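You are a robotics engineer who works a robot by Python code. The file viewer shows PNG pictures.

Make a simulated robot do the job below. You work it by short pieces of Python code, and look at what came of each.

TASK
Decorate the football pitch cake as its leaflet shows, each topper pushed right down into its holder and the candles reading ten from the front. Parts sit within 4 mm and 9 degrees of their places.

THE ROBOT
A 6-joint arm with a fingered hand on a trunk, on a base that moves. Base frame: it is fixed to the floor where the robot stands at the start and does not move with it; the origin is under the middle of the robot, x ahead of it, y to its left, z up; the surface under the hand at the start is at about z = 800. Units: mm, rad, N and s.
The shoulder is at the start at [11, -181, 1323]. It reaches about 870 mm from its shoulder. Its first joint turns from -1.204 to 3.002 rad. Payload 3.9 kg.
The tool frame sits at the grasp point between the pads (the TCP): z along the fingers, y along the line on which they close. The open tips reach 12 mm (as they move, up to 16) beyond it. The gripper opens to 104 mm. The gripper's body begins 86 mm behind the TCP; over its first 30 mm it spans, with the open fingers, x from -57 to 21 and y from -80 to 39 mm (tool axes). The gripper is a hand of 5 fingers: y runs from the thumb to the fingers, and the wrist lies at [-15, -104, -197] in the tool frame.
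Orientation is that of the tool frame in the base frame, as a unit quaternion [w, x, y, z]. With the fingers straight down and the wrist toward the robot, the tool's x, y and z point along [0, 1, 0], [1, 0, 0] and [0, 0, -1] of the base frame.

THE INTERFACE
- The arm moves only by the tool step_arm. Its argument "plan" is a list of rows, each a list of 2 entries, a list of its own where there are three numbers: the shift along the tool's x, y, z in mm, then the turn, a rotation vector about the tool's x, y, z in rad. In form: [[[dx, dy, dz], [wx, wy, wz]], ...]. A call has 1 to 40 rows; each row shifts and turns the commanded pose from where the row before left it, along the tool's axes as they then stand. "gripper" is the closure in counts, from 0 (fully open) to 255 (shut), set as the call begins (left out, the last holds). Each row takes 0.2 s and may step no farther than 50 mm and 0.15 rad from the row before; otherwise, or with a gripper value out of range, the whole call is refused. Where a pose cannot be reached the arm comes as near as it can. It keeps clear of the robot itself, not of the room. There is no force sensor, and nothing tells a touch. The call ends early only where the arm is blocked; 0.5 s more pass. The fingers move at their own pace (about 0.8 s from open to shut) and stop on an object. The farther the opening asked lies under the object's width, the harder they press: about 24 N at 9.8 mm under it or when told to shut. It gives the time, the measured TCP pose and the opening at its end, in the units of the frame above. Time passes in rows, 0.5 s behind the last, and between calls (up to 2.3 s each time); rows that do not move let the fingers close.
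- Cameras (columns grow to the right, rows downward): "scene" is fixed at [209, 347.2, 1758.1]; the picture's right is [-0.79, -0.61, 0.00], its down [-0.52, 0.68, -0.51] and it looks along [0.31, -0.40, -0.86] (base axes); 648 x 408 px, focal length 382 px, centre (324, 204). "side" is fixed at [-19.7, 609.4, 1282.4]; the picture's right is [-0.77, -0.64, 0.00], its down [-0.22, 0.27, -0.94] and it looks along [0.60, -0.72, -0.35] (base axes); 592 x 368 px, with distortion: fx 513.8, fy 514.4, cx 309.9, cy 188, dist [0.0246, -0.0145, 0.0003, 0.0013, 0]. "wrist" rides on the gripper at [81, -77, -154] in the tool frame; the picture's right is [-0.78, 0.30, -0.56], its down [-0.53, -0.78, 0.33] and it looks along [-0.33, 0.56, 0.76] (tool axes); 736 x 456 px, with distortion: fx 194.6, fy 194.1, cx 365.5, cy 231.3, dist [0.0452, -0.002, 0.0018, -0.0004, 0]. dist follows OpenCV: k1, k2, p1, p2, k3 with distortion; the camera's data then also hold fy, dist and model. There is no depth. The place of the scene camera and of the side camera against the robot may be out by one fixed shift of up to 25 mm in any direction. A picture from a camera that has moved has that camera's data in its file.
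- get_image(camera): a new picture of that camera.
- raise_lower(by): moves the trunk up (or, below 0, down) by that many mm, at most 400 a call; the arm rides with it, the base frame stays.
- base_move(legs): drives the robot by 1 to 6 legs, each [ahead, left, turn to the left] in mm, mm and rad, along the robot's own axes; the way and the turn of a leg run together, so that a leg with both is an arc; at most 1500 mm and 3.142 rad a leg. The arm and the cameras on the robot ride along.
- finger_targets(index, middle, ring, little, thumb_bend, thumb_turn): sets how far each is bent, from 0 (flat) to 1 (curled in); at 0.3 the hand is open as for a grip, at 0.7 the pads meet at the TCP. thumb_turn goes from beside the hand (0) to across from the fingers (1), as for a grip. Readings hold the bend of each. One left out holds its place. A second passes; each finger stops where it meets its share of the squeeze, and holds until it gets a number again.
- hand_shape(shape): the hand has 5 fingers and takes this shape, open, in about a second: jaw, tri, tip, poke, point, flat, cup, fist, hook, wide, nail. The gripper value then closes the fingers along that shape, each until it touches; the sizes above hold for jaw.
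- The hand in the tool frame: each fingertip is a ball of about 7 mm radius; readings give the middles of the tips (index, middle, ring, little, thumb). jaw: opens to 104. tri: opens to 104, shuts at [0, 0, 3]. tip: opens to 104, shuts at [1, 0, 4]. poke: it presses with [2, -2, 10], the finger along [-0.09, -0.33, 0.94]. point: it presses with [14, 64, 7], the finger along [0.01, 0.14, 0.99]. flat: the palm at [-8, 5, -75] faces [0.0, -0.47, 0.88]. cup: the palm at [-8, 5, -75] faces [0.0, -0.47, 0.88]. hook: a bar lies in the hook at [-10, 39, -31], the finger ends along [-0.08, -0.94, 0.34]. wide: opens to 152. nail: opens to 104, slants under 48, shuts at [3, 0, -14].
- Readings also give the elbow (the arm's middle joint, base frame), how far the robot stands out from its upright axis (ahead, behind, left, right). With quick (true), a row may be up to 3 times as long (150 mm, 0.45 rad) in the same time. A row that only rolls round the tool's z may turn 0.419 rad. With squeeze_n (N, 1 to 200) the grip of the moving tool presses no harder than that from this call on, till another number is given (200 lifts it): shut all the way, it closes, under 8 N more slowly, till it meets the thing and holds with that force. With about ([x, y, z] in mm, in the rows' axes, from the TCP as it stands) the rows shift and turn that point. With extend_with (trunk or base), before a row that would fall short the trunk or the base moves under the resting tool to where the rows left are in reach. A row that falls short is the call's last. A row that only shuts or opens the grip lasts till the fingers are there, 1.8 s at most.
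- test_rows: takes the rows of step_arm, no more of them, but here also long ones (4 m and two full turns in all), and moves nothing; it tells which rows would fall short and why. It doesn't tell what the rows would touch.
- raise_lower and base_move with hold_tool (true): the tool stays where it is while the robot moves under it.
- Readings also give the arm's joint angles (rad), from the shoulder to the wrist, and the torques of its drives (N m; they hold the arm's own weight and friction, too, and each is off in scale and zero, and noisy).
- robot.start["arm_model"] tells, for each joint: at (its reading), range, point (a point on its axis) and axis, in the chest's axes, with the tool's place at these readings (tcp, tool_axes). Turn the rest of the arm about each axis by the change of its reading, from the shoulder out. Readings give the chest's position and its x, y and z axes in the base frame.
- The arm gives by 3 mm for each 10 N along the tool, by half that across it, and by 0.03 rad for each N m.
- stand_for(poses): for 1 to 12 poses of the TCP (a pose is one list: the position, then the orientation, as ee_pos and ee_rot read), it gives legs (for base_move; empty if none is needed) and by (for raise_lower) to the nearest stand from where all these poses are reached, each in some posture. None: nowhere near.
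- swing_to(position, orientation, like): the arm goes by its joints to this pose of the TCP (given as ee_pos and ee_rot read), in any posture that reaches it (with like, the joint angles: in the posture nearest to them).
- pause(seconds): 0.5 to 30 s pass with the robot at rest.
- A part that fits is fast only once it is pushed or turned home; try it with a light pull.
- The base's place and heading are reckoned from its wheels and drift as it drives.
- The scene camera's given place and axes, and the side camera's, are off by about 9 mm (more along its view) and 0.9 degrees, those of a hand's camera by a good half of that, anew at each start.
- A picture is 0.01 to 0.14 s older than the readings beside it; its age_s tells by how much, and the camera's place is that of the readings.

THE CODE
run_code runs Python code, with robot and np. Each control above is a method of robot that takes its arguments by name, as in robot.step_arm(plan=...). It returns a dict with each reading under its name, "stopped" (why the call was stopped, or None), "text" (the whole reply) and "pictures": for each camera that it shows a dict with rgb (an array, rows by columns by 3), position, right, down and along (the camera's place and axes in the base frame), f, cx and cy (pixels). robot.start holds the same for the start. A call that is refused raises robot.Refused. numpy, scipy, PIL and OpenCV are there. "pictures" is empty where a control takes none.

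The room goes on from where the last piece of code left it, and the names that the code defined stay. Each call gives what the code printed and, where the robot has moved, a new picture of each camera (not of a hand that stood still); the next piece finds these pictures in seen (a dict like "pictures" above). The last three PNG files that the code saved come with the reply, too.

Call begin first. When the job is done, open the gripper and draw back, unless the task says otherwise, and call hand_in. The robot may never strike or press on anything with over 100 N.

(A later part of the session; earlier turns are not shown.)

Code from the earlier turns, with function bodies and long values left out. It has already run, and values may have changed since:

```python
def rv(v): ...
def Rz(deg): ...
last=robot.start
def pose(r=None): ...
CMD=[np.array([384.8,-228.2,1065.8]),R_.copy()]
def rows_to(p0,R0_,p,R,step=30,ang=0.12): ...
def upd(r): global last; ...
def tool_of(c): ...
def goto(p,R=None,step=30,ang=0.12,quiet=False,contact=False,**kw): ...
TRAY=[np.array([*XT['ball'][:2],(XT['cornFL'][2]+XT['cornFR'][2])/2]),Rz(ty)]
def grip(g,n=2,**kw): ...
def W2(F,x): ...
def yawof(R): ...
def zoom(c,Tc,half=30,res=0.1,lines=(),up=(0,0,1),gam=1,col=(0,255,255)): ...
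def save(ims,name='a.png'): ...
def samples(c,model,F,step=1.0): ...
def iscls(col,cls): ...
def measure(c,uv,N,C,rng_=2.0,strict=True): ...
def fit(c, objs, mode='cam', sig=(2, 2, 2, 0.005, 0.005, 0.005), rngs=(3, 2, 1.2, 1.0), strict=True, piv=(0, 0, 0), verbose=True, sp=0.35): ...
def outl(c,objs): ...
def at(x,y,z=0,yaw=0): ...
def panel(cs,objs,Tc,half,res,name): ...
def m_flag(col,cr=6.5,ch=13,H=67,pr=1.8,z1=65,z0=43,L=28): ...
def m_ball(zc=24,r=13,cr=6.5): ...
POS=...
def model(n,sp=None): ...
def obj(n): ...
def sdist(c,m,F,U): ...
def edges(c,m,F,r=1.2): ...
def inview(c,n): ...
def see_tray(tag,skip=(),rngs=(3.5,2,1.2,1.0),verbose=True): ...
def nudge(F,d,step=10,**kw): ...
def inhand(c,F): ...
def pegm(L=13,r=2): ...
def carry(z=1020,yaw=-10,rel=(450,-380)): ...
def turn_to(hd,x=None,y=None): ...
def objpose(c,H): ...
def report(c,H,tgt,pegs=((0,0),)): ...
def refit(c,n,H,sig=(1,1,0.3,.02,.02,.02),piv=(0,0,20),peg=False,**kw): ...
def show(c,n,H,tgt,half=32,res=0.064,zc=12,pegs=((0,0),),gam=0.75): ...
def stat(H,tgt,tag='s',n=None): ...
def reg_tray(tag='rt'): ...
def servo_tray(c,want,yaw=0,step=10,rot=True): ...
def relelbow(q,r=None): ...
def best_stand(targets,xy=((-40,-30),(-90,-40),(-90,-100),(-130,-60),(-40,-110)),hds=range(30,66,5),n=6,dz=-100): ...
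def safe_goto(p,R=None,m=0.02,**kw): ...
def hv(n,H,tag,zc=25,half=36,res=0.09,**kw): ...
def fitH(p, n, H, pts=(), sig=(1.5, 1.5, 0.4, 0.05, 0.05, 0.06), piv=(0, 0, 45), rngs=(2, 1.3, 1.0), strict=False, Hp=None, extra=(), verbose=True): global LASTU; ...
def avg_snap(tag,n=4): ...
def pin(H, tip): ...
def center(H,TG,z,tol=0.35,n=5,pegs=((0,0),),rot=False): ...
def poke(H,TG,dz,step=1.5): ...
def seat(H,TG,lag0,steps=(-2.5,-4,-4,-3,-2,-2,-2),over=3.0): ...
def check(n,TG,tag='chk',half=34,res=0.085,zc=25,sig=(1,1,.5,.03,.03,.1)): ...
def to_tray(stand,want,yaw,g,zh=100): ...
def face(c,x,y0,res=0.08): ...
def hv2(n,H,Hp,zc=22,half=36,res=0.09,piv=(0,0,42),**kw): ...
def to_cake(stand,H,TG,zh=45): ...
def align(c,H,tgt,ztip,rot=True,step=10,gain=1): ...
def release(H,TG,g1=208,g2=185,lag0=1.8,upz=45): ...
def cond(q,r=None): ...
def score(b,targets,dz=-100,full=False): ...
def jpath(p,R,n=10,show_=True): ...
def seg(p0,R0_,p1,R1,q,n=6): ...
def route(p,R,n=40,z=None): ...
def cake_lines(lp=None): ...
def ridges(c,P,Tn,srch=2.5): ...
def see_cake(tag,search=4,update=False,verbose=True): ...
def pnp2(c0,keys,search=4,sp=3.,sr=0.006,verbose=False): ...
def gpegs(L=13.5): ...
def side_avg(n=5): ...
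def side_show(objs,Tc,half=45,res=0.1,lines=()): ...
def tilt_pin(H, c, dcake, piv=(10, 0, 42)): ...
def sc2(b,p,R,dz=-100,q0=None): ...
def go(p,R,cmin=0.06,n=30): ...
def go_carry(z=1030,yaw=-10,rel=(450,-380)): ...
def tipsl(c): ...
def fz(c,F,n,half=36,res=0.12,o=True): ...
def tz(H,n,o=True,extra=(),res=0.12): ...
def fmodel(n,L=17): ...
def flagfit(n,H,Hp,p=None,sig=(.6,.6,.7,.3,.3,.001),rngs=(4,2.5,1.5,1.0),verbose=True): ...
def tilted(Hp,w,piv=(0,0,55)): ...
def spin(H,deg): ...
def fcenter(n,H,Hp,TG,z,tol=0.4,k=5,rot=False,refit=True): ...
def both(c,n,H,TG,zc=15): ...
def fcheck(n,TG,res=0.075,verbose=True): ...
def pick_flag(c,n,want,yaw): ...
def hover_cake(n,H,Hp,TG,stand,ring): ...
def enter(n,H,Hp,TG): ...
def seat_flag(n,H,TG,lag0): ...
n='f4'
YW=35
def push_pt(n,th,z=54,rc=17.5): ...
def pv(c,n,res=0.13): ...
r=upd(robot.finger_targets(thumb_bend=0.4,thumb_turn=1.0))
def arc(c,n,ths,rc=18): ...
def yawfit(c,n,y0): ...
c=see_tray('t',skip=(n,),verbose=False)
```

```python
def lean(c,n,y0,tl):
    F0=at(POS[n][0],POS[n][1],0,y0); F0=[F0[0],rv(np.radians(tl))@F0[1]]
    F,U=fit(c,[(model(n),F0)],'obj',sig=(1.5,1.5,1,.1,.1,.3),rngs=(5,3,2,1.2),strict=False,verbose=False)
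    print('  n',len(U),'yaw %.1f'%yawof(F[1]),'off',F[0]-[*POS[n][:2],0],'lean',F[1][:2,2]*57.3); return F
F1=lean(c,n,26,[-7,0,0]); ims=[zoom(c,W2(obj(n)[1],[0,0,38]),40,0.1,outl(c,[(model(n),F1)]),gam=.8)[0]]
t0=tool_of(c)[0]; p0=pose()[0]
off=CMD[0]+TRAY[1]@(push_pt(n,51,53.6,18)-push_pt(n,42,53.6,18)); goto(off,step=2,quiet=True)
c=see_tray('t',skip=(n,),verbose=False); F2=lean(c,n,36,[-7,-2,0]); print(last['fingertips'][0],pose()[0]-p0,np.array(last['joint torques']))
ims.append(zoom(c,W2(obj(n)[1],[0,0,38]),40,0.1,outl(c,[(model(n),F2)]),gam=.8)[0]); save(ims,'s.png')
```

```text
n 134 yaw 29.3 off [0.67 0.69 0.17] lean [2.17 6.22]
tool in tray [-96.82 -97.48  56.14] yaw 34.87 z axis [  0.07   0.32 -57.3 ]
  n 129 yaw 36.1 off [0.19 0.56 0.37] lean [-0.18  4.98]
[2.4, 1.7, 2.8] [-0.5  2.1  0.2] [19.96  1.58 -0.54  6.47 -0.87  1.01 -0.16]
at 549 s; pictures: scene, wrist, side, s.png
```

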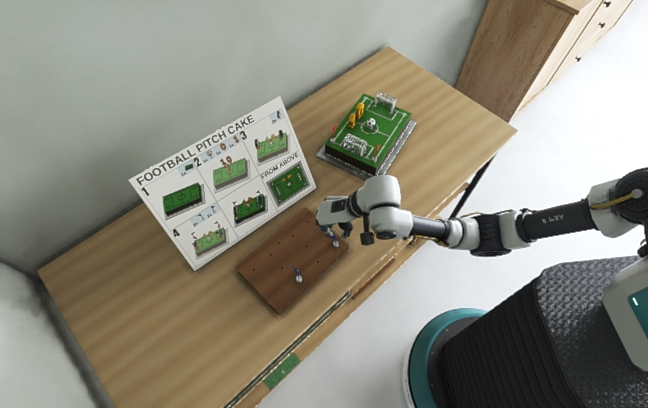

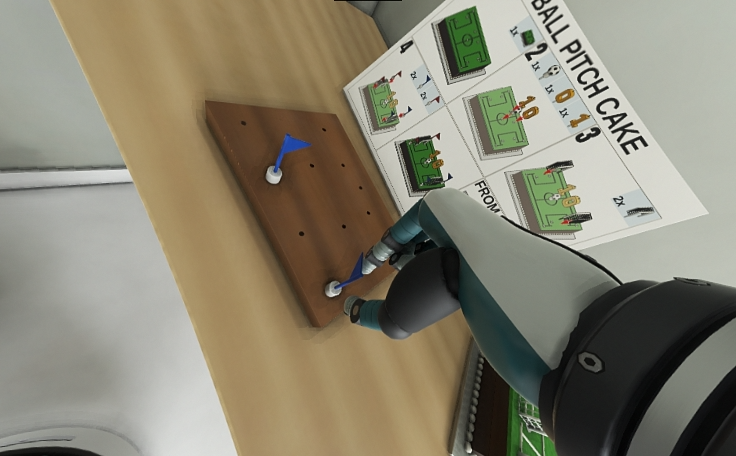

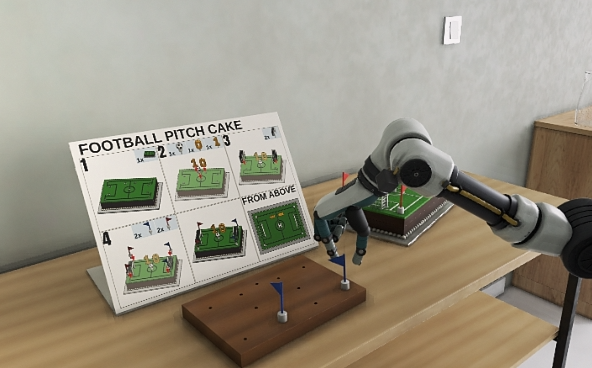

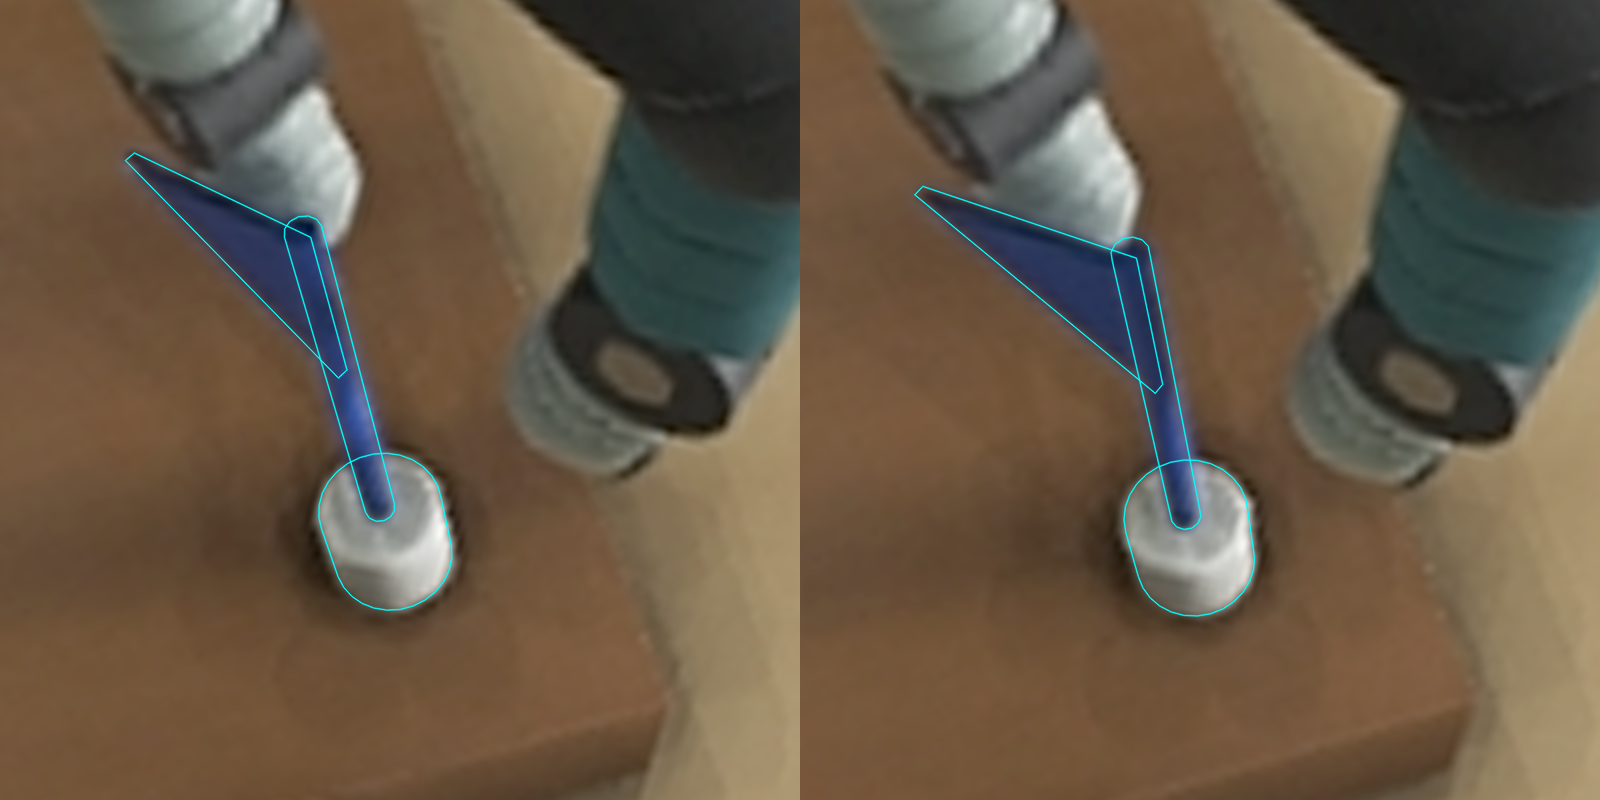

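```python
def arc2(n,th0,ths,rc=18):
    rows=[]; p=CMD[0].copy(); off=CMD[0]-TRAY[1]@push_pt(n,th0,53.6,rc)
    for th in ths:
        q=TRAY[1]@push_pt(n,th,53.6,rc)+off; rows+=rows_to(p,CMD[1],q,CMD[1],5,0.1); p=q
    r=upd(robot.step_arm(plan=rows)); CMD[0]=p; assert not r['stopped']
ims=[]; th0=51
for th1 in (78,105,132):
    arc2(n,th0,np.linspace(th0,th1,5)[1:]); th0=th1
    c=see_tray('t',skip=(n,),verbose=False); y=th1-14; F2=lean(c,n,y,Rz(y)@[-5,0,0])
    ims.append(zoom(c,W2(obj(n)[1],[0,0,38]),40,0.13,outl(c,[(model(n),F2)]),gam=.8)[0])
    if np.hypot(*F2[1][:2,2])*57.3>8.5: break
save(ims,'s.png')
```

```text
tool in tray [-102.95  -89.72   55.05] yaw 34.89 z axis [  0.03   0.24 -57.3 ]
  n 134 yaw 59.9 off [-0.15  0.82  0.02] lean [-3.09  6.41]
tool in tray [-111.96  -87.92   55.56] yaw 34.87 z axis [  0.04   0.32 -57.3 ]
  n 127 yaw 84.4 off [-0.65  0.28 -0.33] lean [-5.71  5.68]
tool in tray [-120.52  -88.16   54.96] yaw 34.81 z axis [  0.15   0.32 -57.3 ]
  n 121 yaw 131.0 off [-0.49  0.6  -0.7 ] lean [-5.96  5.66]
at 552 s; pictures: scene, wrist, side, s.png
```

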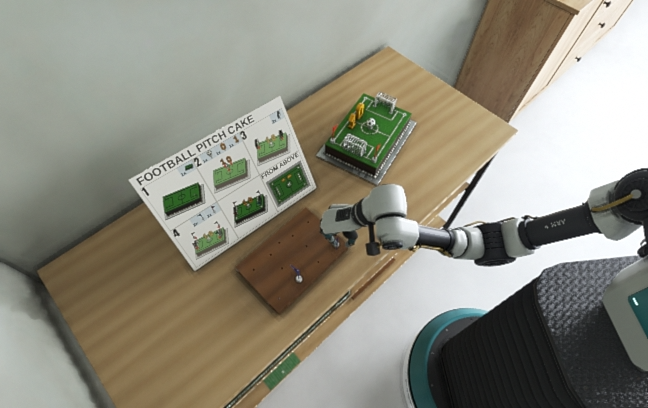

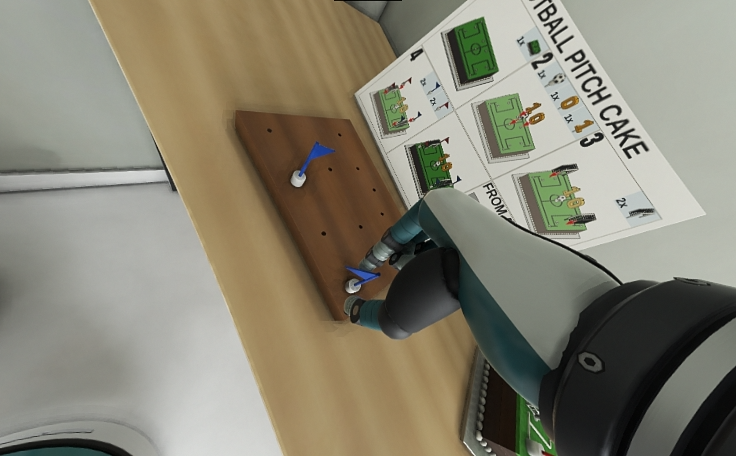

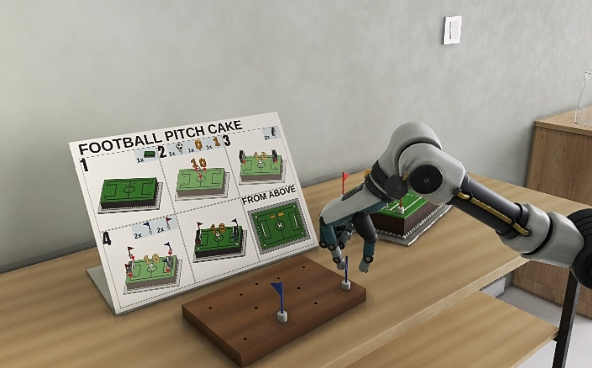

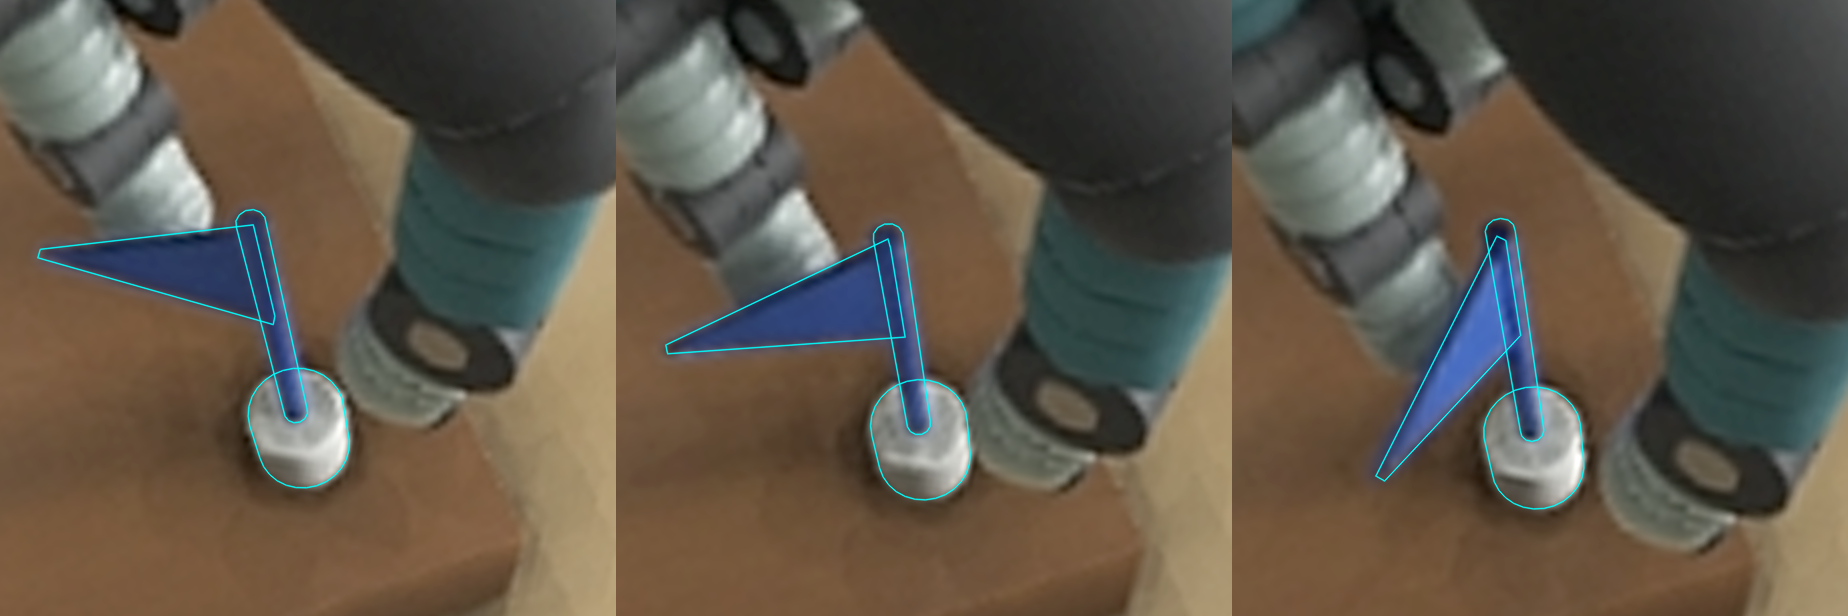

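```python
nudge(TRAY,Rz(40)@[10,0,0],step=2.5,quiet=True); nudge(TRAY,[0,0,35],step=8,quiet=True)
c=see_tray('t',skip=(n,),verbose=False)
Fa=lean(c,n,120,[0,0,0]); Fb=lean(c,n,131,[-5,-5,0])
save([zoom(c,W2(obj(n)[1],[0,0,38]),40,0.1,outl(c,[(model(n),F_)]),gam=.8)[0] for F_ in(Fa,Fb)],'s.png')
```

```text
tool in tray [-113.68  -81.83   90.9 ] yaw 34.90 z axis [  0.06   0.31 -57.3 ]
  n 97 yaw 130.8 off [-0.76 -0.48  0.11] lean [-1.38  0.81]
  n 72 yaw 129.9 off [-0.27 -0.85  0.14] lean [-5.27  4.06]
at 555 s; pictures: scene, wrist, side, s.png
```

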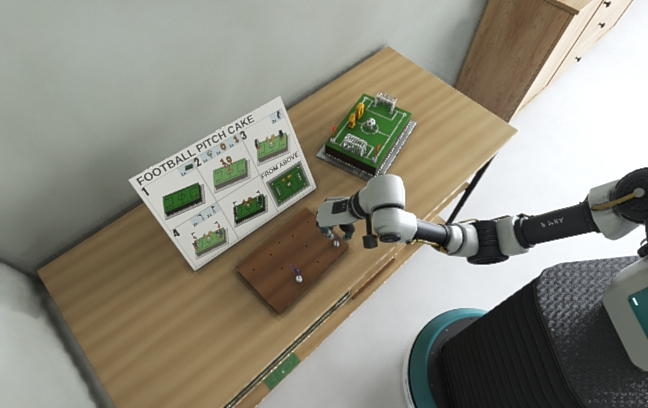

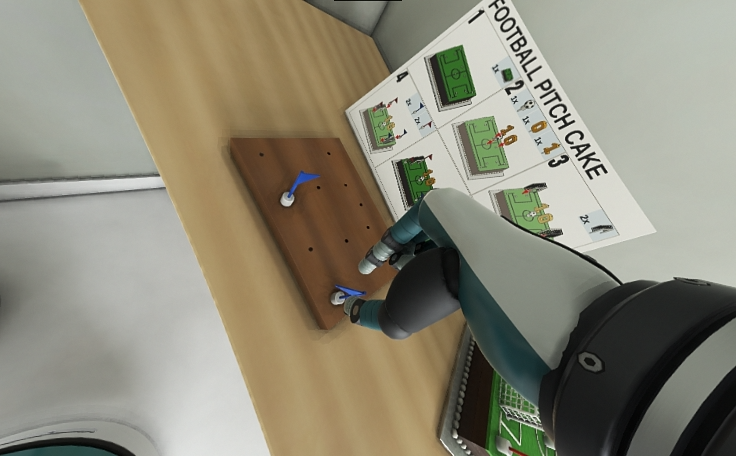

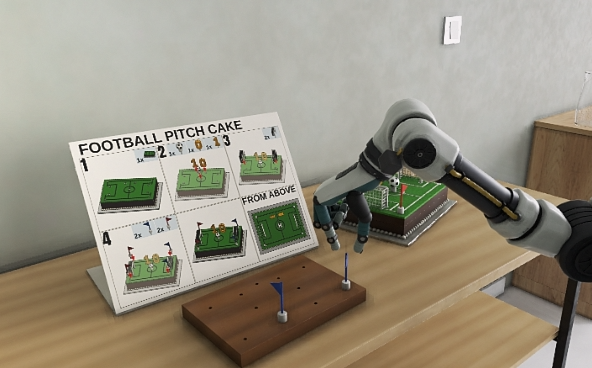

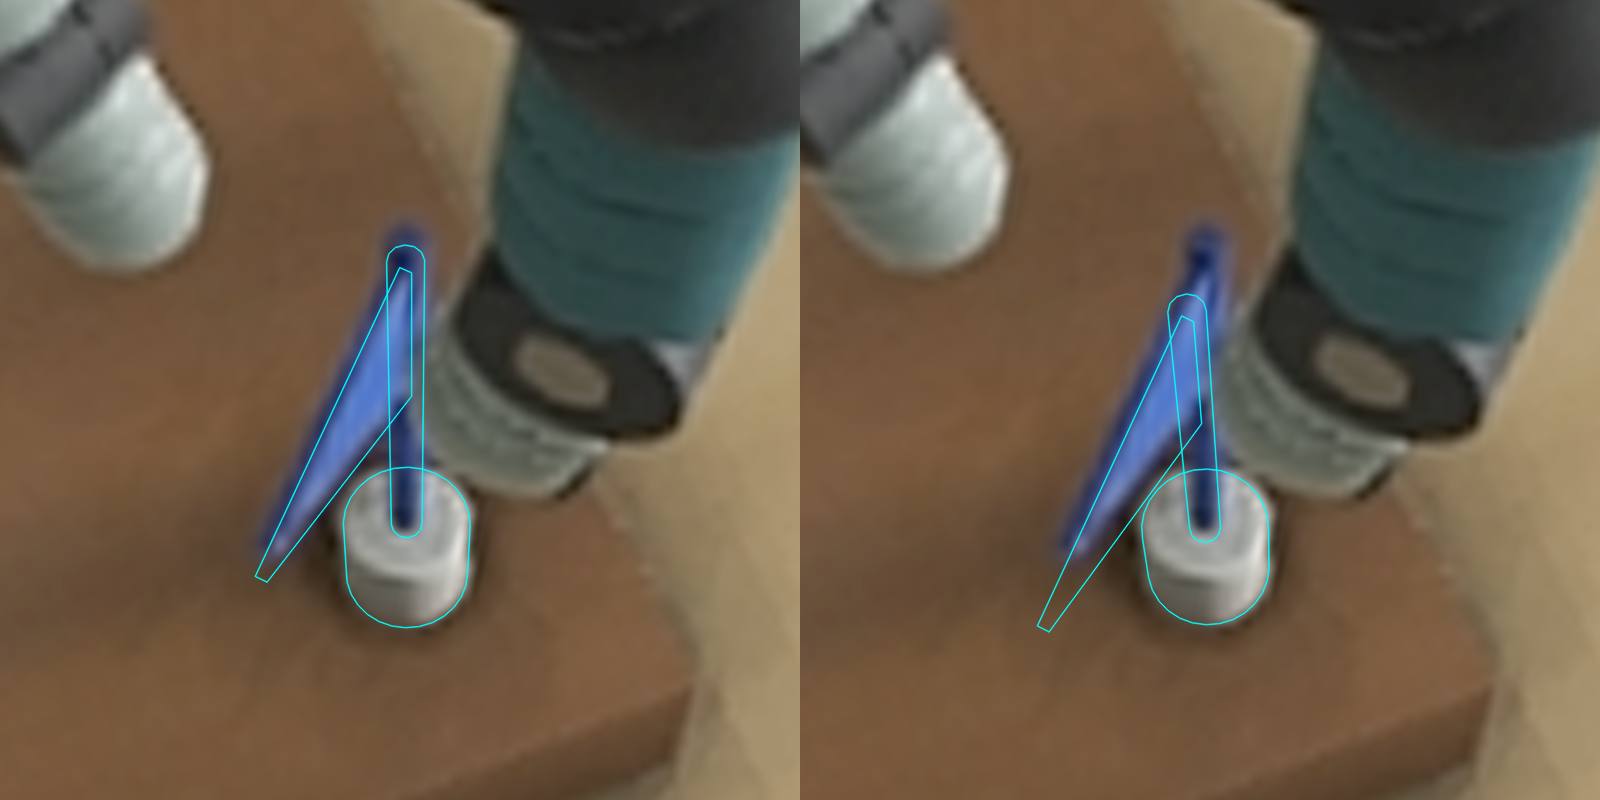

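```python
F,U=fit(c,[(model(n),at(POS[n][0],POS[n][1],0,130))],'obj',sig=(1,1,.3,.003,.003,.2),rngs=(3,2,1.2),strict=False)
POS['f4']=[F[0][0],F[0][1],yawof(F[1])]; print(POS['f4'])
n='f2'
nudge(TRAY,[0,0,15],step=8,quiet=True)
t=tool_of(c)[0]+[0,0,15]; safe_goto(CMD[0]+TRAY[1]@(push_pt(n,-25,100)-t),step=20)
c=see_tray('t'); servo_tray(c,push_pt(n,-25,78),YW); c=see_tray('t',verbose=False)
servo_tray(c,push_pt(n,-25,53.6),YW,step=6,rot=False); c=see_tray('t'); print(push_pt(n,-25,53.6),last['fingertips'])
save([pv(c,n)],'s.png')
```

```text
fit n 101 mad 0.24 d [-0.67 -0.65  0.01] [ 0.17 -0.02  2.06] bias -0.29
[np.float64(-115.51110171504165), np.float64(-105.248557243921), np.float64(132.06237085467922)]
at [460.3 110.6 927.5] err [-0.12 -0.68 -0.25] rot [-0.18 -0.31  0.05] open 21.4 q [ 0.81  0.01  1.32 -0.15 -1.44  0.24] 
fit n 176 mad 0.11 d [-0.08  1.38 -2.21] [-0.05  0.3   0.06] bias -0.00
tool in tray [-102.53   18.29  104.26] yaw 34.88 z axis [  0.34   0.26 -57.3 ]
tool in tray [-102.27   17.7    80.46] yaw 34.84 z axis [ -0.03  -0.15 -57.3 ]
fit n 243 mad 0.11 d [ 0.17  1.93 -2.34] [0.07 0.23 0.18] bias 0.03
tool in tray [-101.73   17.73   56.26] yaw 34.93 z axis [ -0.17   0.01 -57.3 ]
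[-102.27   17.99   56.8 ] [[2.4, 1.7, 2.8], [-7.9, -3.0, -47.5], [-25.5, -6.4, -56.0], [-36.3, -9.3, -60.5], [2.3, -36.5, 2.7]]
at 559 s; pictures: scene, wrist, side, s.png
```

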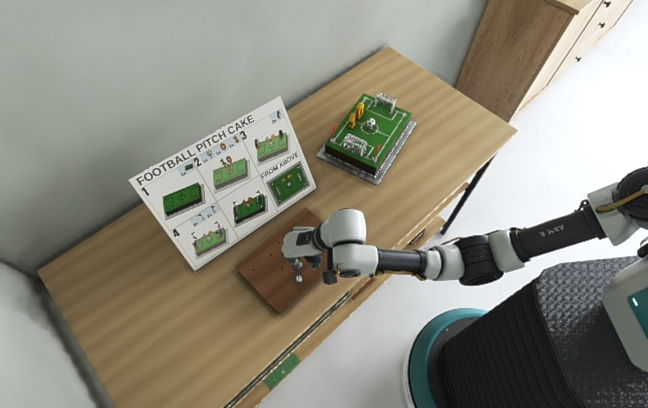

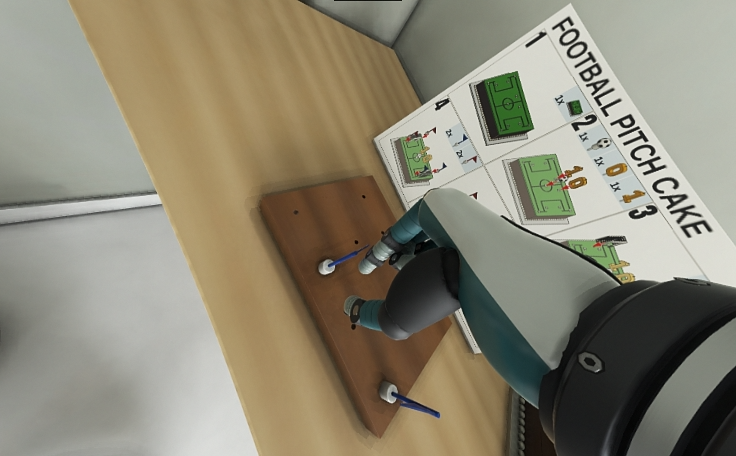

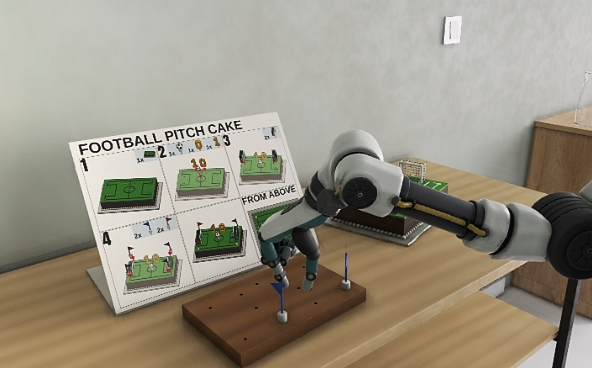

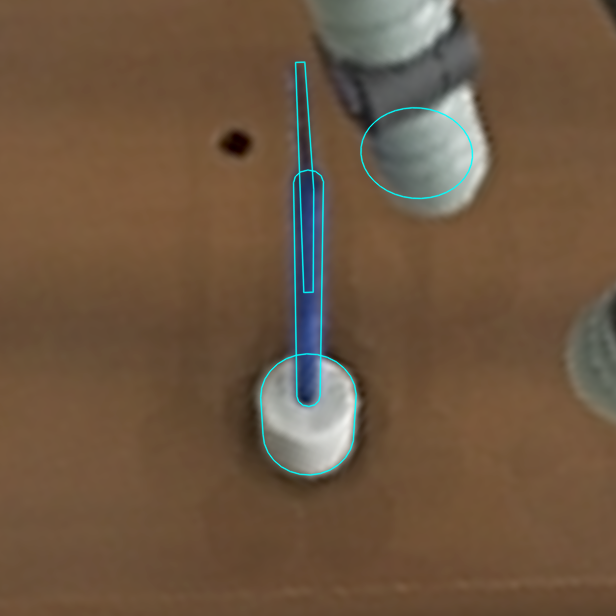

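```python
ims=[]; th0=-25
for th1 in (20,48,76,102,126):
    arc2(n,th0,np.linspace(th0,th1,6 if th0<0 else 5)[1:]); th0=th1
    c=see_tray('t',skip=(n,),verbose=False); y=th1-14; F2=lean(c,n,y,Rz(min(y,60))@[-5,0,0])
    ims.append(zoom(c,W2(obj(n)[1],[0,0,38]),40,0.2,outl(c,[(model(n),F2)]),gam=.8)[0])
    if np.hypot(*F2[1][:2,2])*57.3>9.5: print('stop'); break
save(ims,'s.png')
```

```text
tool in tray [-96.95  31.39  56.03] yaw 35.44 z axis [ -0.19  -0.07 -57.3 ]
  n 110 yaw 13.4 off [-0.39  0.05 -0.13] lean [-0.53  2.67]
tool in tray [-98.8   40.54  56.04] yaw 35.42 z axis [ -0.2   -0.01 -57.3 ]
  n 128 yaw 33.7 off [-0.34 -0.14 -0.2 ] lean [-0.47  5.97]
tool in tray [-104.09   47.72   56.14] yaw 35.22 z axis [ -0.19  -0.02 -57.3 ]
  n 132 yaw 56.9 off [-0.61  0.47 -0.24] lean [-3.31  5.94]
tool in tray [-111.84   49.9    55.51] yaw 35.34 z axis [ -0.15  -0.03 -57.3 ]
  n 127 yaw 79.2 off [-1.32 -0.21 -0.54] lean [-6.34  6.06]
tool in tray [-120.37   50.41   56.05] yaw 35.24 z axis [ -0.2    0.01 -57.3 ]
  n 119 yaw 129.5 off [-0.89 -0.11 -0.72] lean [-6.18  6.24]
at 565 s; pictures: scene, wrist, side, s.png
```

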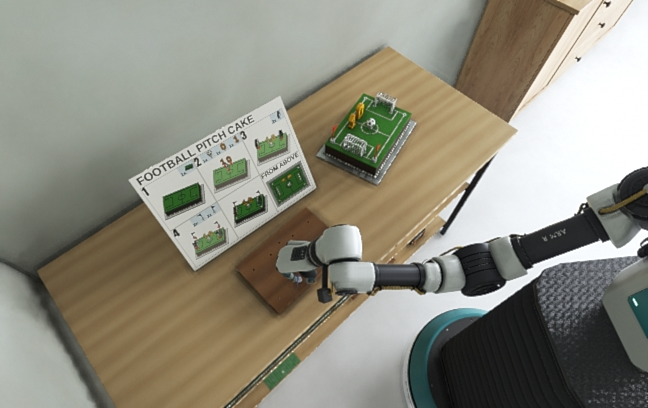

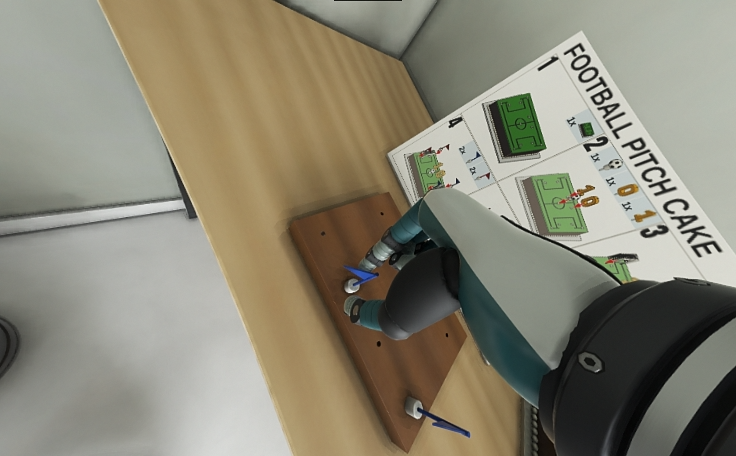

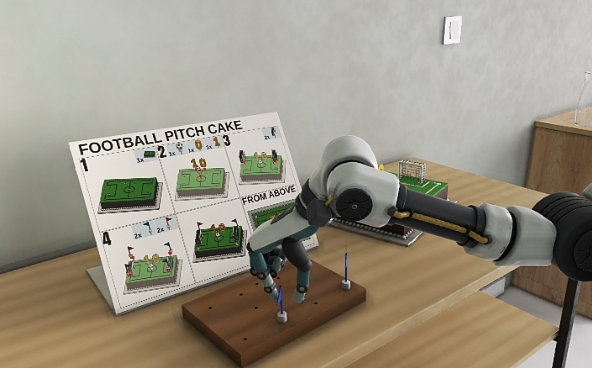

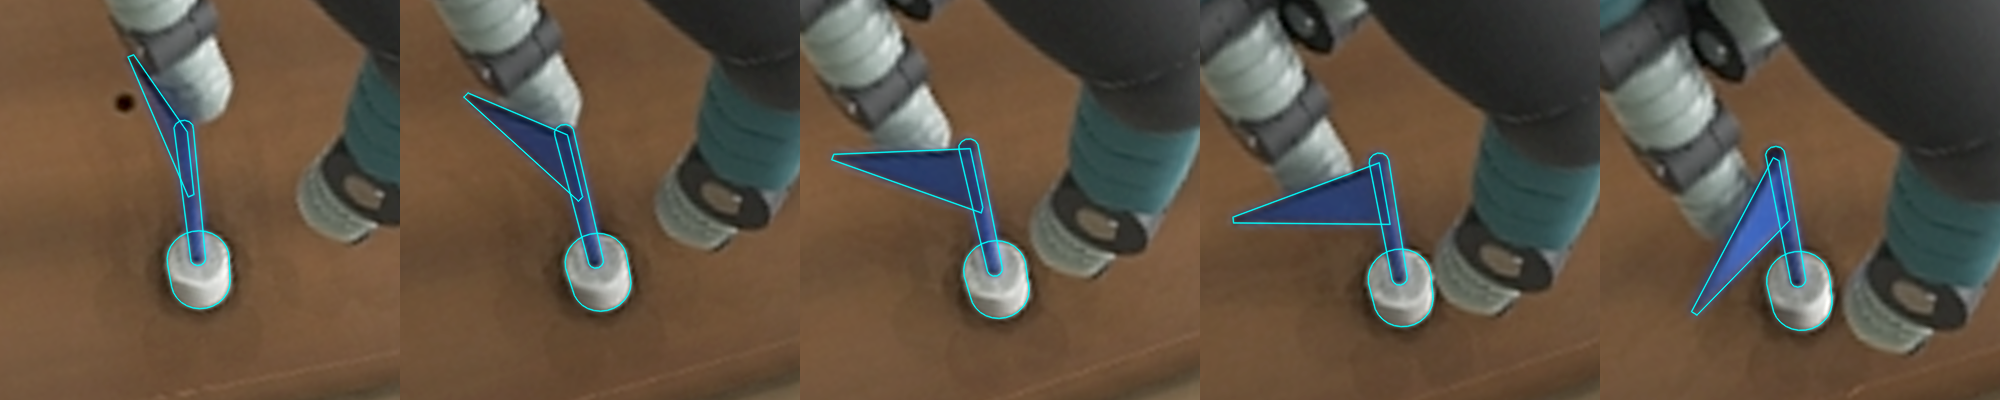

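```python
nudge(TRAY,Rz(40)@[10,0,0],step=2.5,quiet=True); nudge(TRAY,[0,0,60],step=10,quiet=True)
r=upd(robot.hand_shape(shape='tri')); grip(190,n=4); grip(190,n=2)
POS['f2'][2]=130
c=see_tray('t',skip=(n,))
F,U=fit(c,[(model(n),at(POS[n][0],POS[n][1],0,130))],'obj',sig=(1.5,1.5,.3,.003,.003,.2),rngs=(4,3,2,1.2),strict=False)
print(F[0],yawof(F[1]))
save([zoom(c,W2(F,[0,0,38]),40,0.1,outl(c,[(model(n),F)]),gam=.8)[0],zoom(c,W2(obj('f4')[1],[0,0,38]),40,0.1,outl(c,[obj('f4')]),gam=.8)[0]],'s.png')
```

```text
open 26.7 tips [[8.6, 19.4, 4.0], [-8.5, 20.2, 4.4], [-24.8, -6.9, -55.0], [-35.5, -8.7, -61.8], [0.4, -20.8, 3.8]] bend [0.6, 0.6, 0.95, 0.96, 0.6, 1.0]
open 26.7 tips [[8.6, 19.4, 4.0], [-8.5, 20.2, 4.4], [-24.8, -6.9, -55.0], [-35.5, -8.7, -61.8], [0.4, -20.8, 3.8]] bend [0.6, 0.6, 0.95, 0.96, 0.6, 1.0]
fit n 106 mad 0.08 d [ 0.48  2.06 -1.3 ] [ 0.34  0.05 -0.13] bias 0.02
tool in tray [-113.47   56.99  116.21] yaw 35.24 z axis [ -0.16   0.03 -57.3 ]
fit n 85 mad 0.15 d [-1.2  -0.44 -0.06] [ 0.18 -0.18  0.08] bias -0.15
[-116.03   34.39   -0.06] 130.0839973125331
at 571 s; pictures: scene, wrist, side, s.png
```

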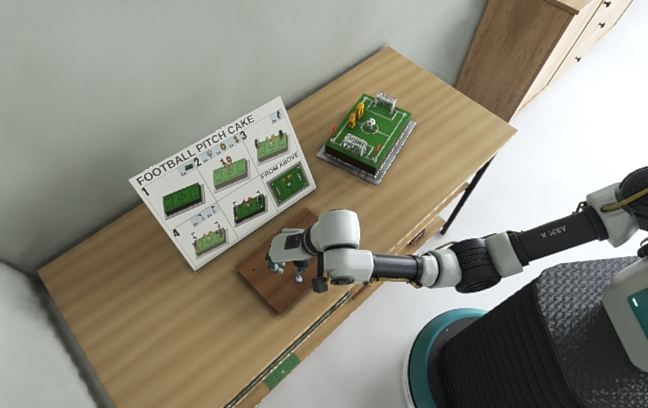

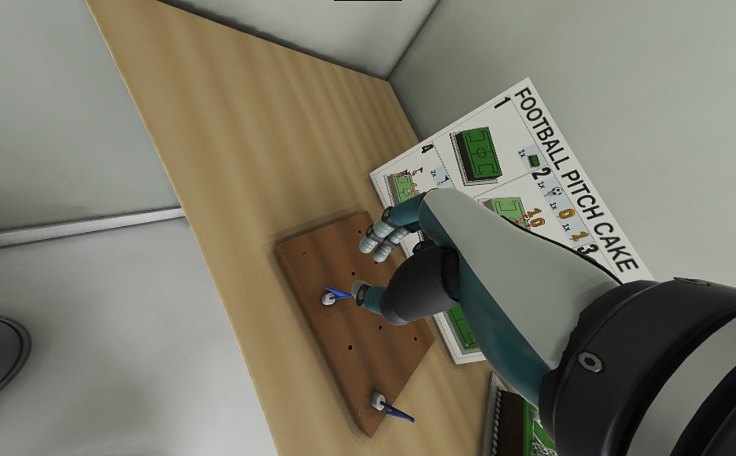

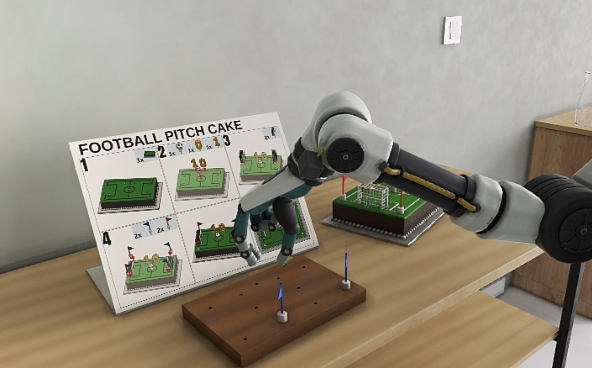

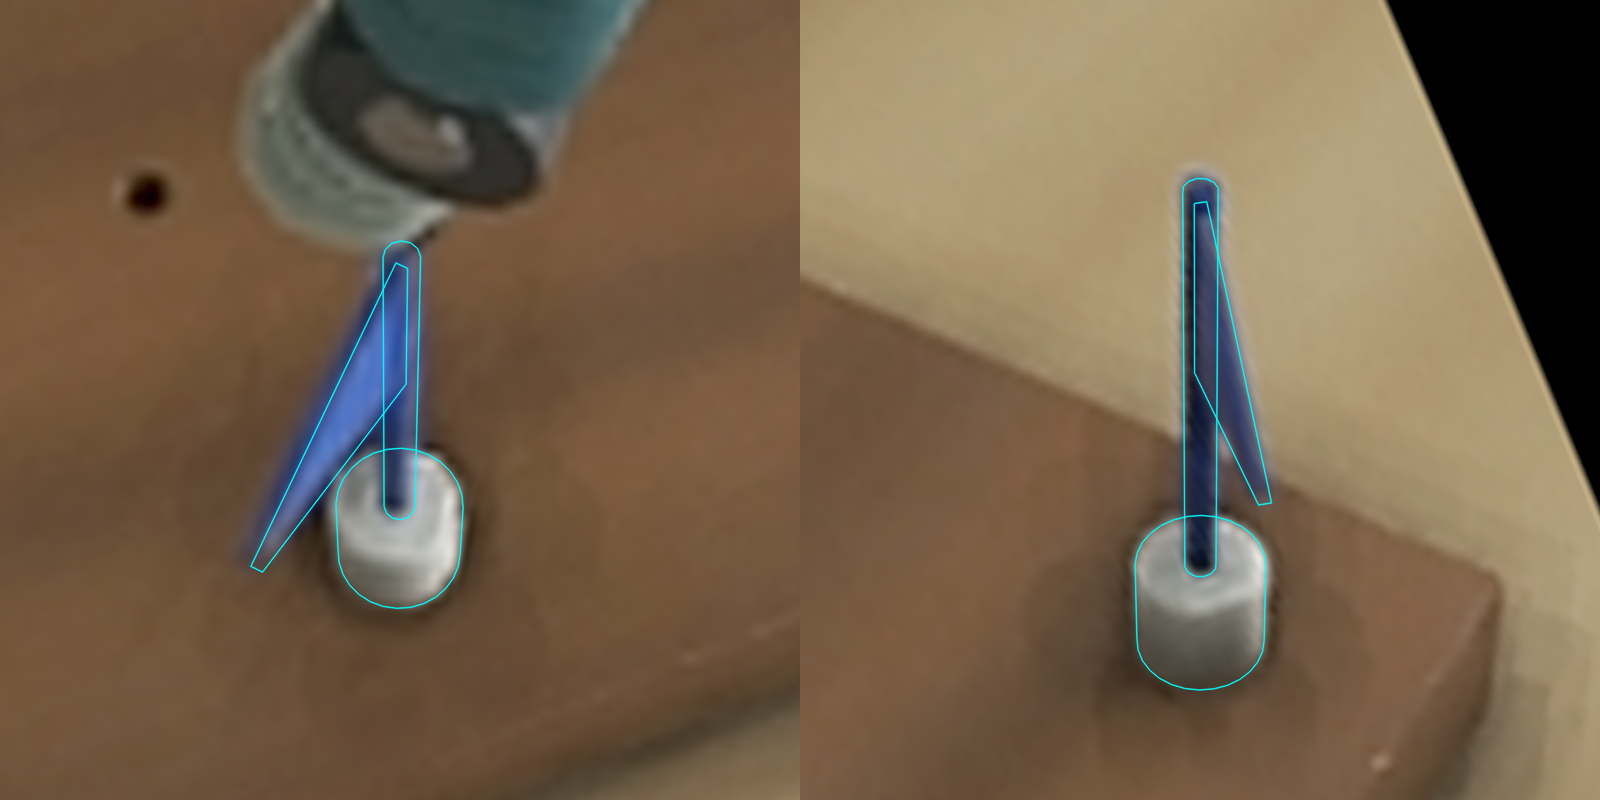

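```python
POS['f2']=[-115.7,34.6,128]
def fwant(n,z=57.5,d=9): a=np.radians(POS[n][2]); return [POS[n][0]+d*np.cos(a),POS[n][1]+d*np.sin(a),z]
want=fwant(n); YW=POS[n][2]-90
servo_tray(c,[*want[:2],95],YW); c=see_tray('t')
servo_tray(c,[*want[:2],80],YW); c=see_tray('t')
F,U=fit(c,[obj(n)],'obj',sig=(1.5,1.5,.3,.003,.003,.2),rngs=(3,2,1.2),strict=False)
save([zoom(c,W2(obj(n)[1],[0,0,38]),40,0.1,outl(c,[obj(n)])+tipsl(c),gam=.8)[0],zoom(c,W2(obj(n)[1],[0,0,38]),40,0.1,gam=.8)[0]],'s.png')
```

```text
fit n 208 mad 0.13 d [-0.42  1.91 -3.62] [0.07 0.1  0.04] bias 0.03
tool in tray [-120.85   41.61   95.2 ] yaw 37.86 z axis [ -0.12   0.32 -57.3 ]
fit n 229 mad 0.14 d [-0.67  2.88 -1.89] [ 0.11 -0.   -0.04] bias 0.00
tool in tray [-121.49   42.7    80.46] yaw 37.90 z axis [  0.08  -0.17 -57.3 ]
fit n 118 mad 0.21 d [ 0.19  0.07 -0.  ] [ 0.14 -0.07  2.46] bias -0.09
at 573 s; pictures: scene, wrist, side, s.png
```

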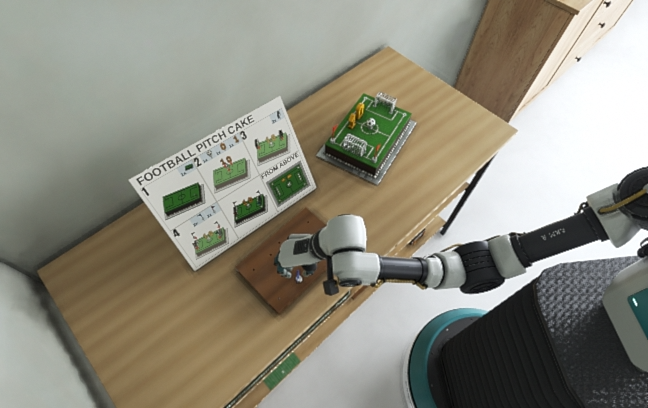

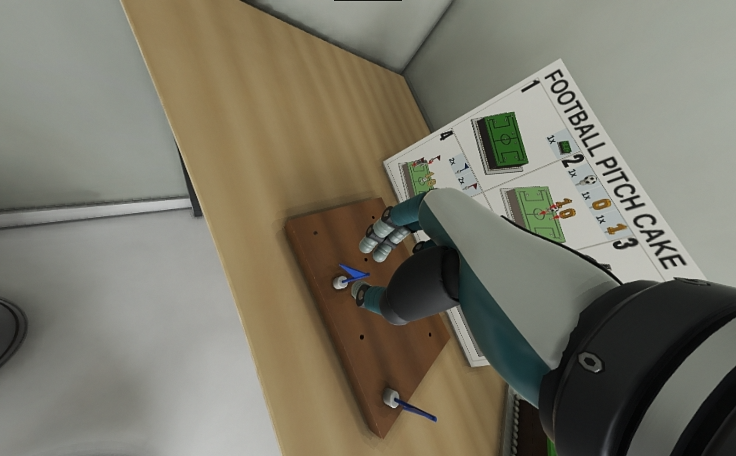

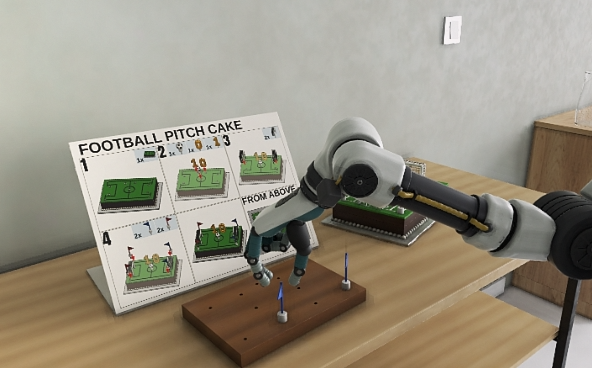

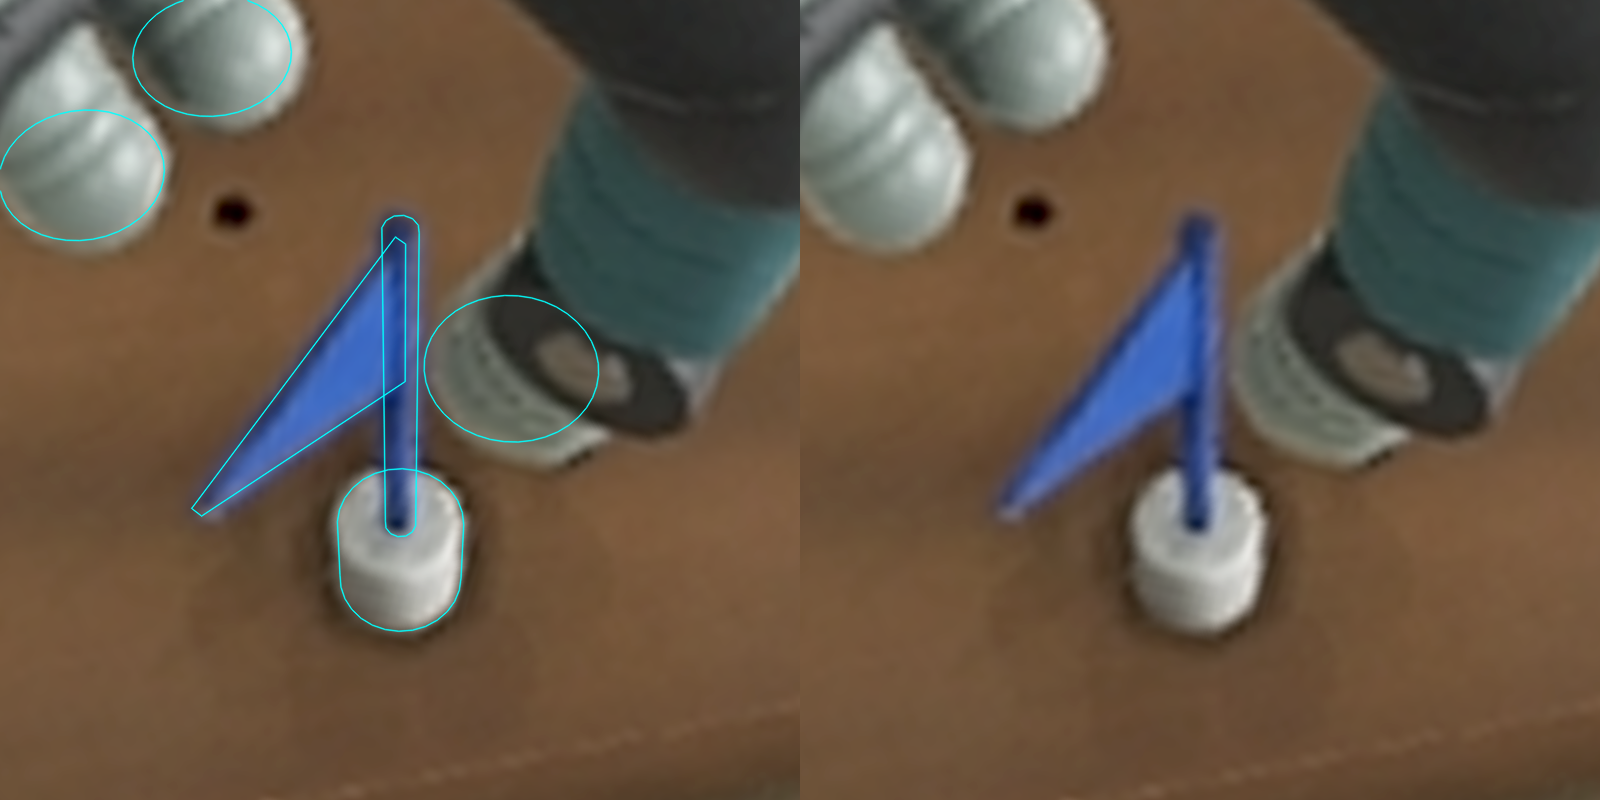

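```python
POS['f2'][2]=129; want=fwant(n); YW=POS[n][2]-90
H0,H,ims=pick_flag(c,n,want,YW); save(ims,'s.png')
```

```text
tool in tray [-121.12   41.1    66.12] yaw 38.95 z axis [ -0.06  -0.22 -57.3 ]
tool in tray [-121.19   41.29   57.81] yaw 38.97 z axis [  0.    -0.21 -57.3 ]
H0 [-8.49  0.19 57.84]
open 16.5 tips [[8.5, 16.2, 4.0], [-8.7, 16.3, 4.5], [-24.8, -6.9, -55.0], [-36.4, -8.3, -62.0], [0.1, -16.6, 2.7]] bend [0.63, 0.63, 0.95, 0.96, 0.64, 1.0]
open 11.6 tips [[7.5, 11.7, 2.0], [-9.6, 11.3, 2.8], [-25.5, -6.7, -58.9], [-35.9, -7.9, -65.4], [1.1, -5.9, 0.9]] bend [0.69, 0.68, 0.97, 0.99, 0.76, 1.0]
open 8.7 tips [[7.9, 8.8, 3.2], [-10.0, 8.4, 2.4], [-25.4, -7.3, -60.9], [-36.4, -7.1, -66.8], [1.1, -5.9, 0.9]] bend [0.7, 0.7, 0.99, 1.0, 0.67, 1.0]
open 7.4 tips [[8.2, 8.8, 3.8], [-10.0, 8.4, 2.4], [-24.5, -5.5, -65.9], [-36.9, -6.0, -69.7], [1.0, -6.2, 1.8]] bend [0.7, 0.7, 1.0, 1.0, 0.68, 1.0]
flag n 72 mad 0.09 d [0.3  0.11 0.15] rot [ 0.69 -0.21  0.  ] bias 0.01 tip [-8.4  -0.53 75.98] [8.2, 8.8, 3.8] [-10.0, 8.4, 2.4] [1.0, -6.2, 1.8]
at 581 s; pictures: scene, wrist, side, s.png
```

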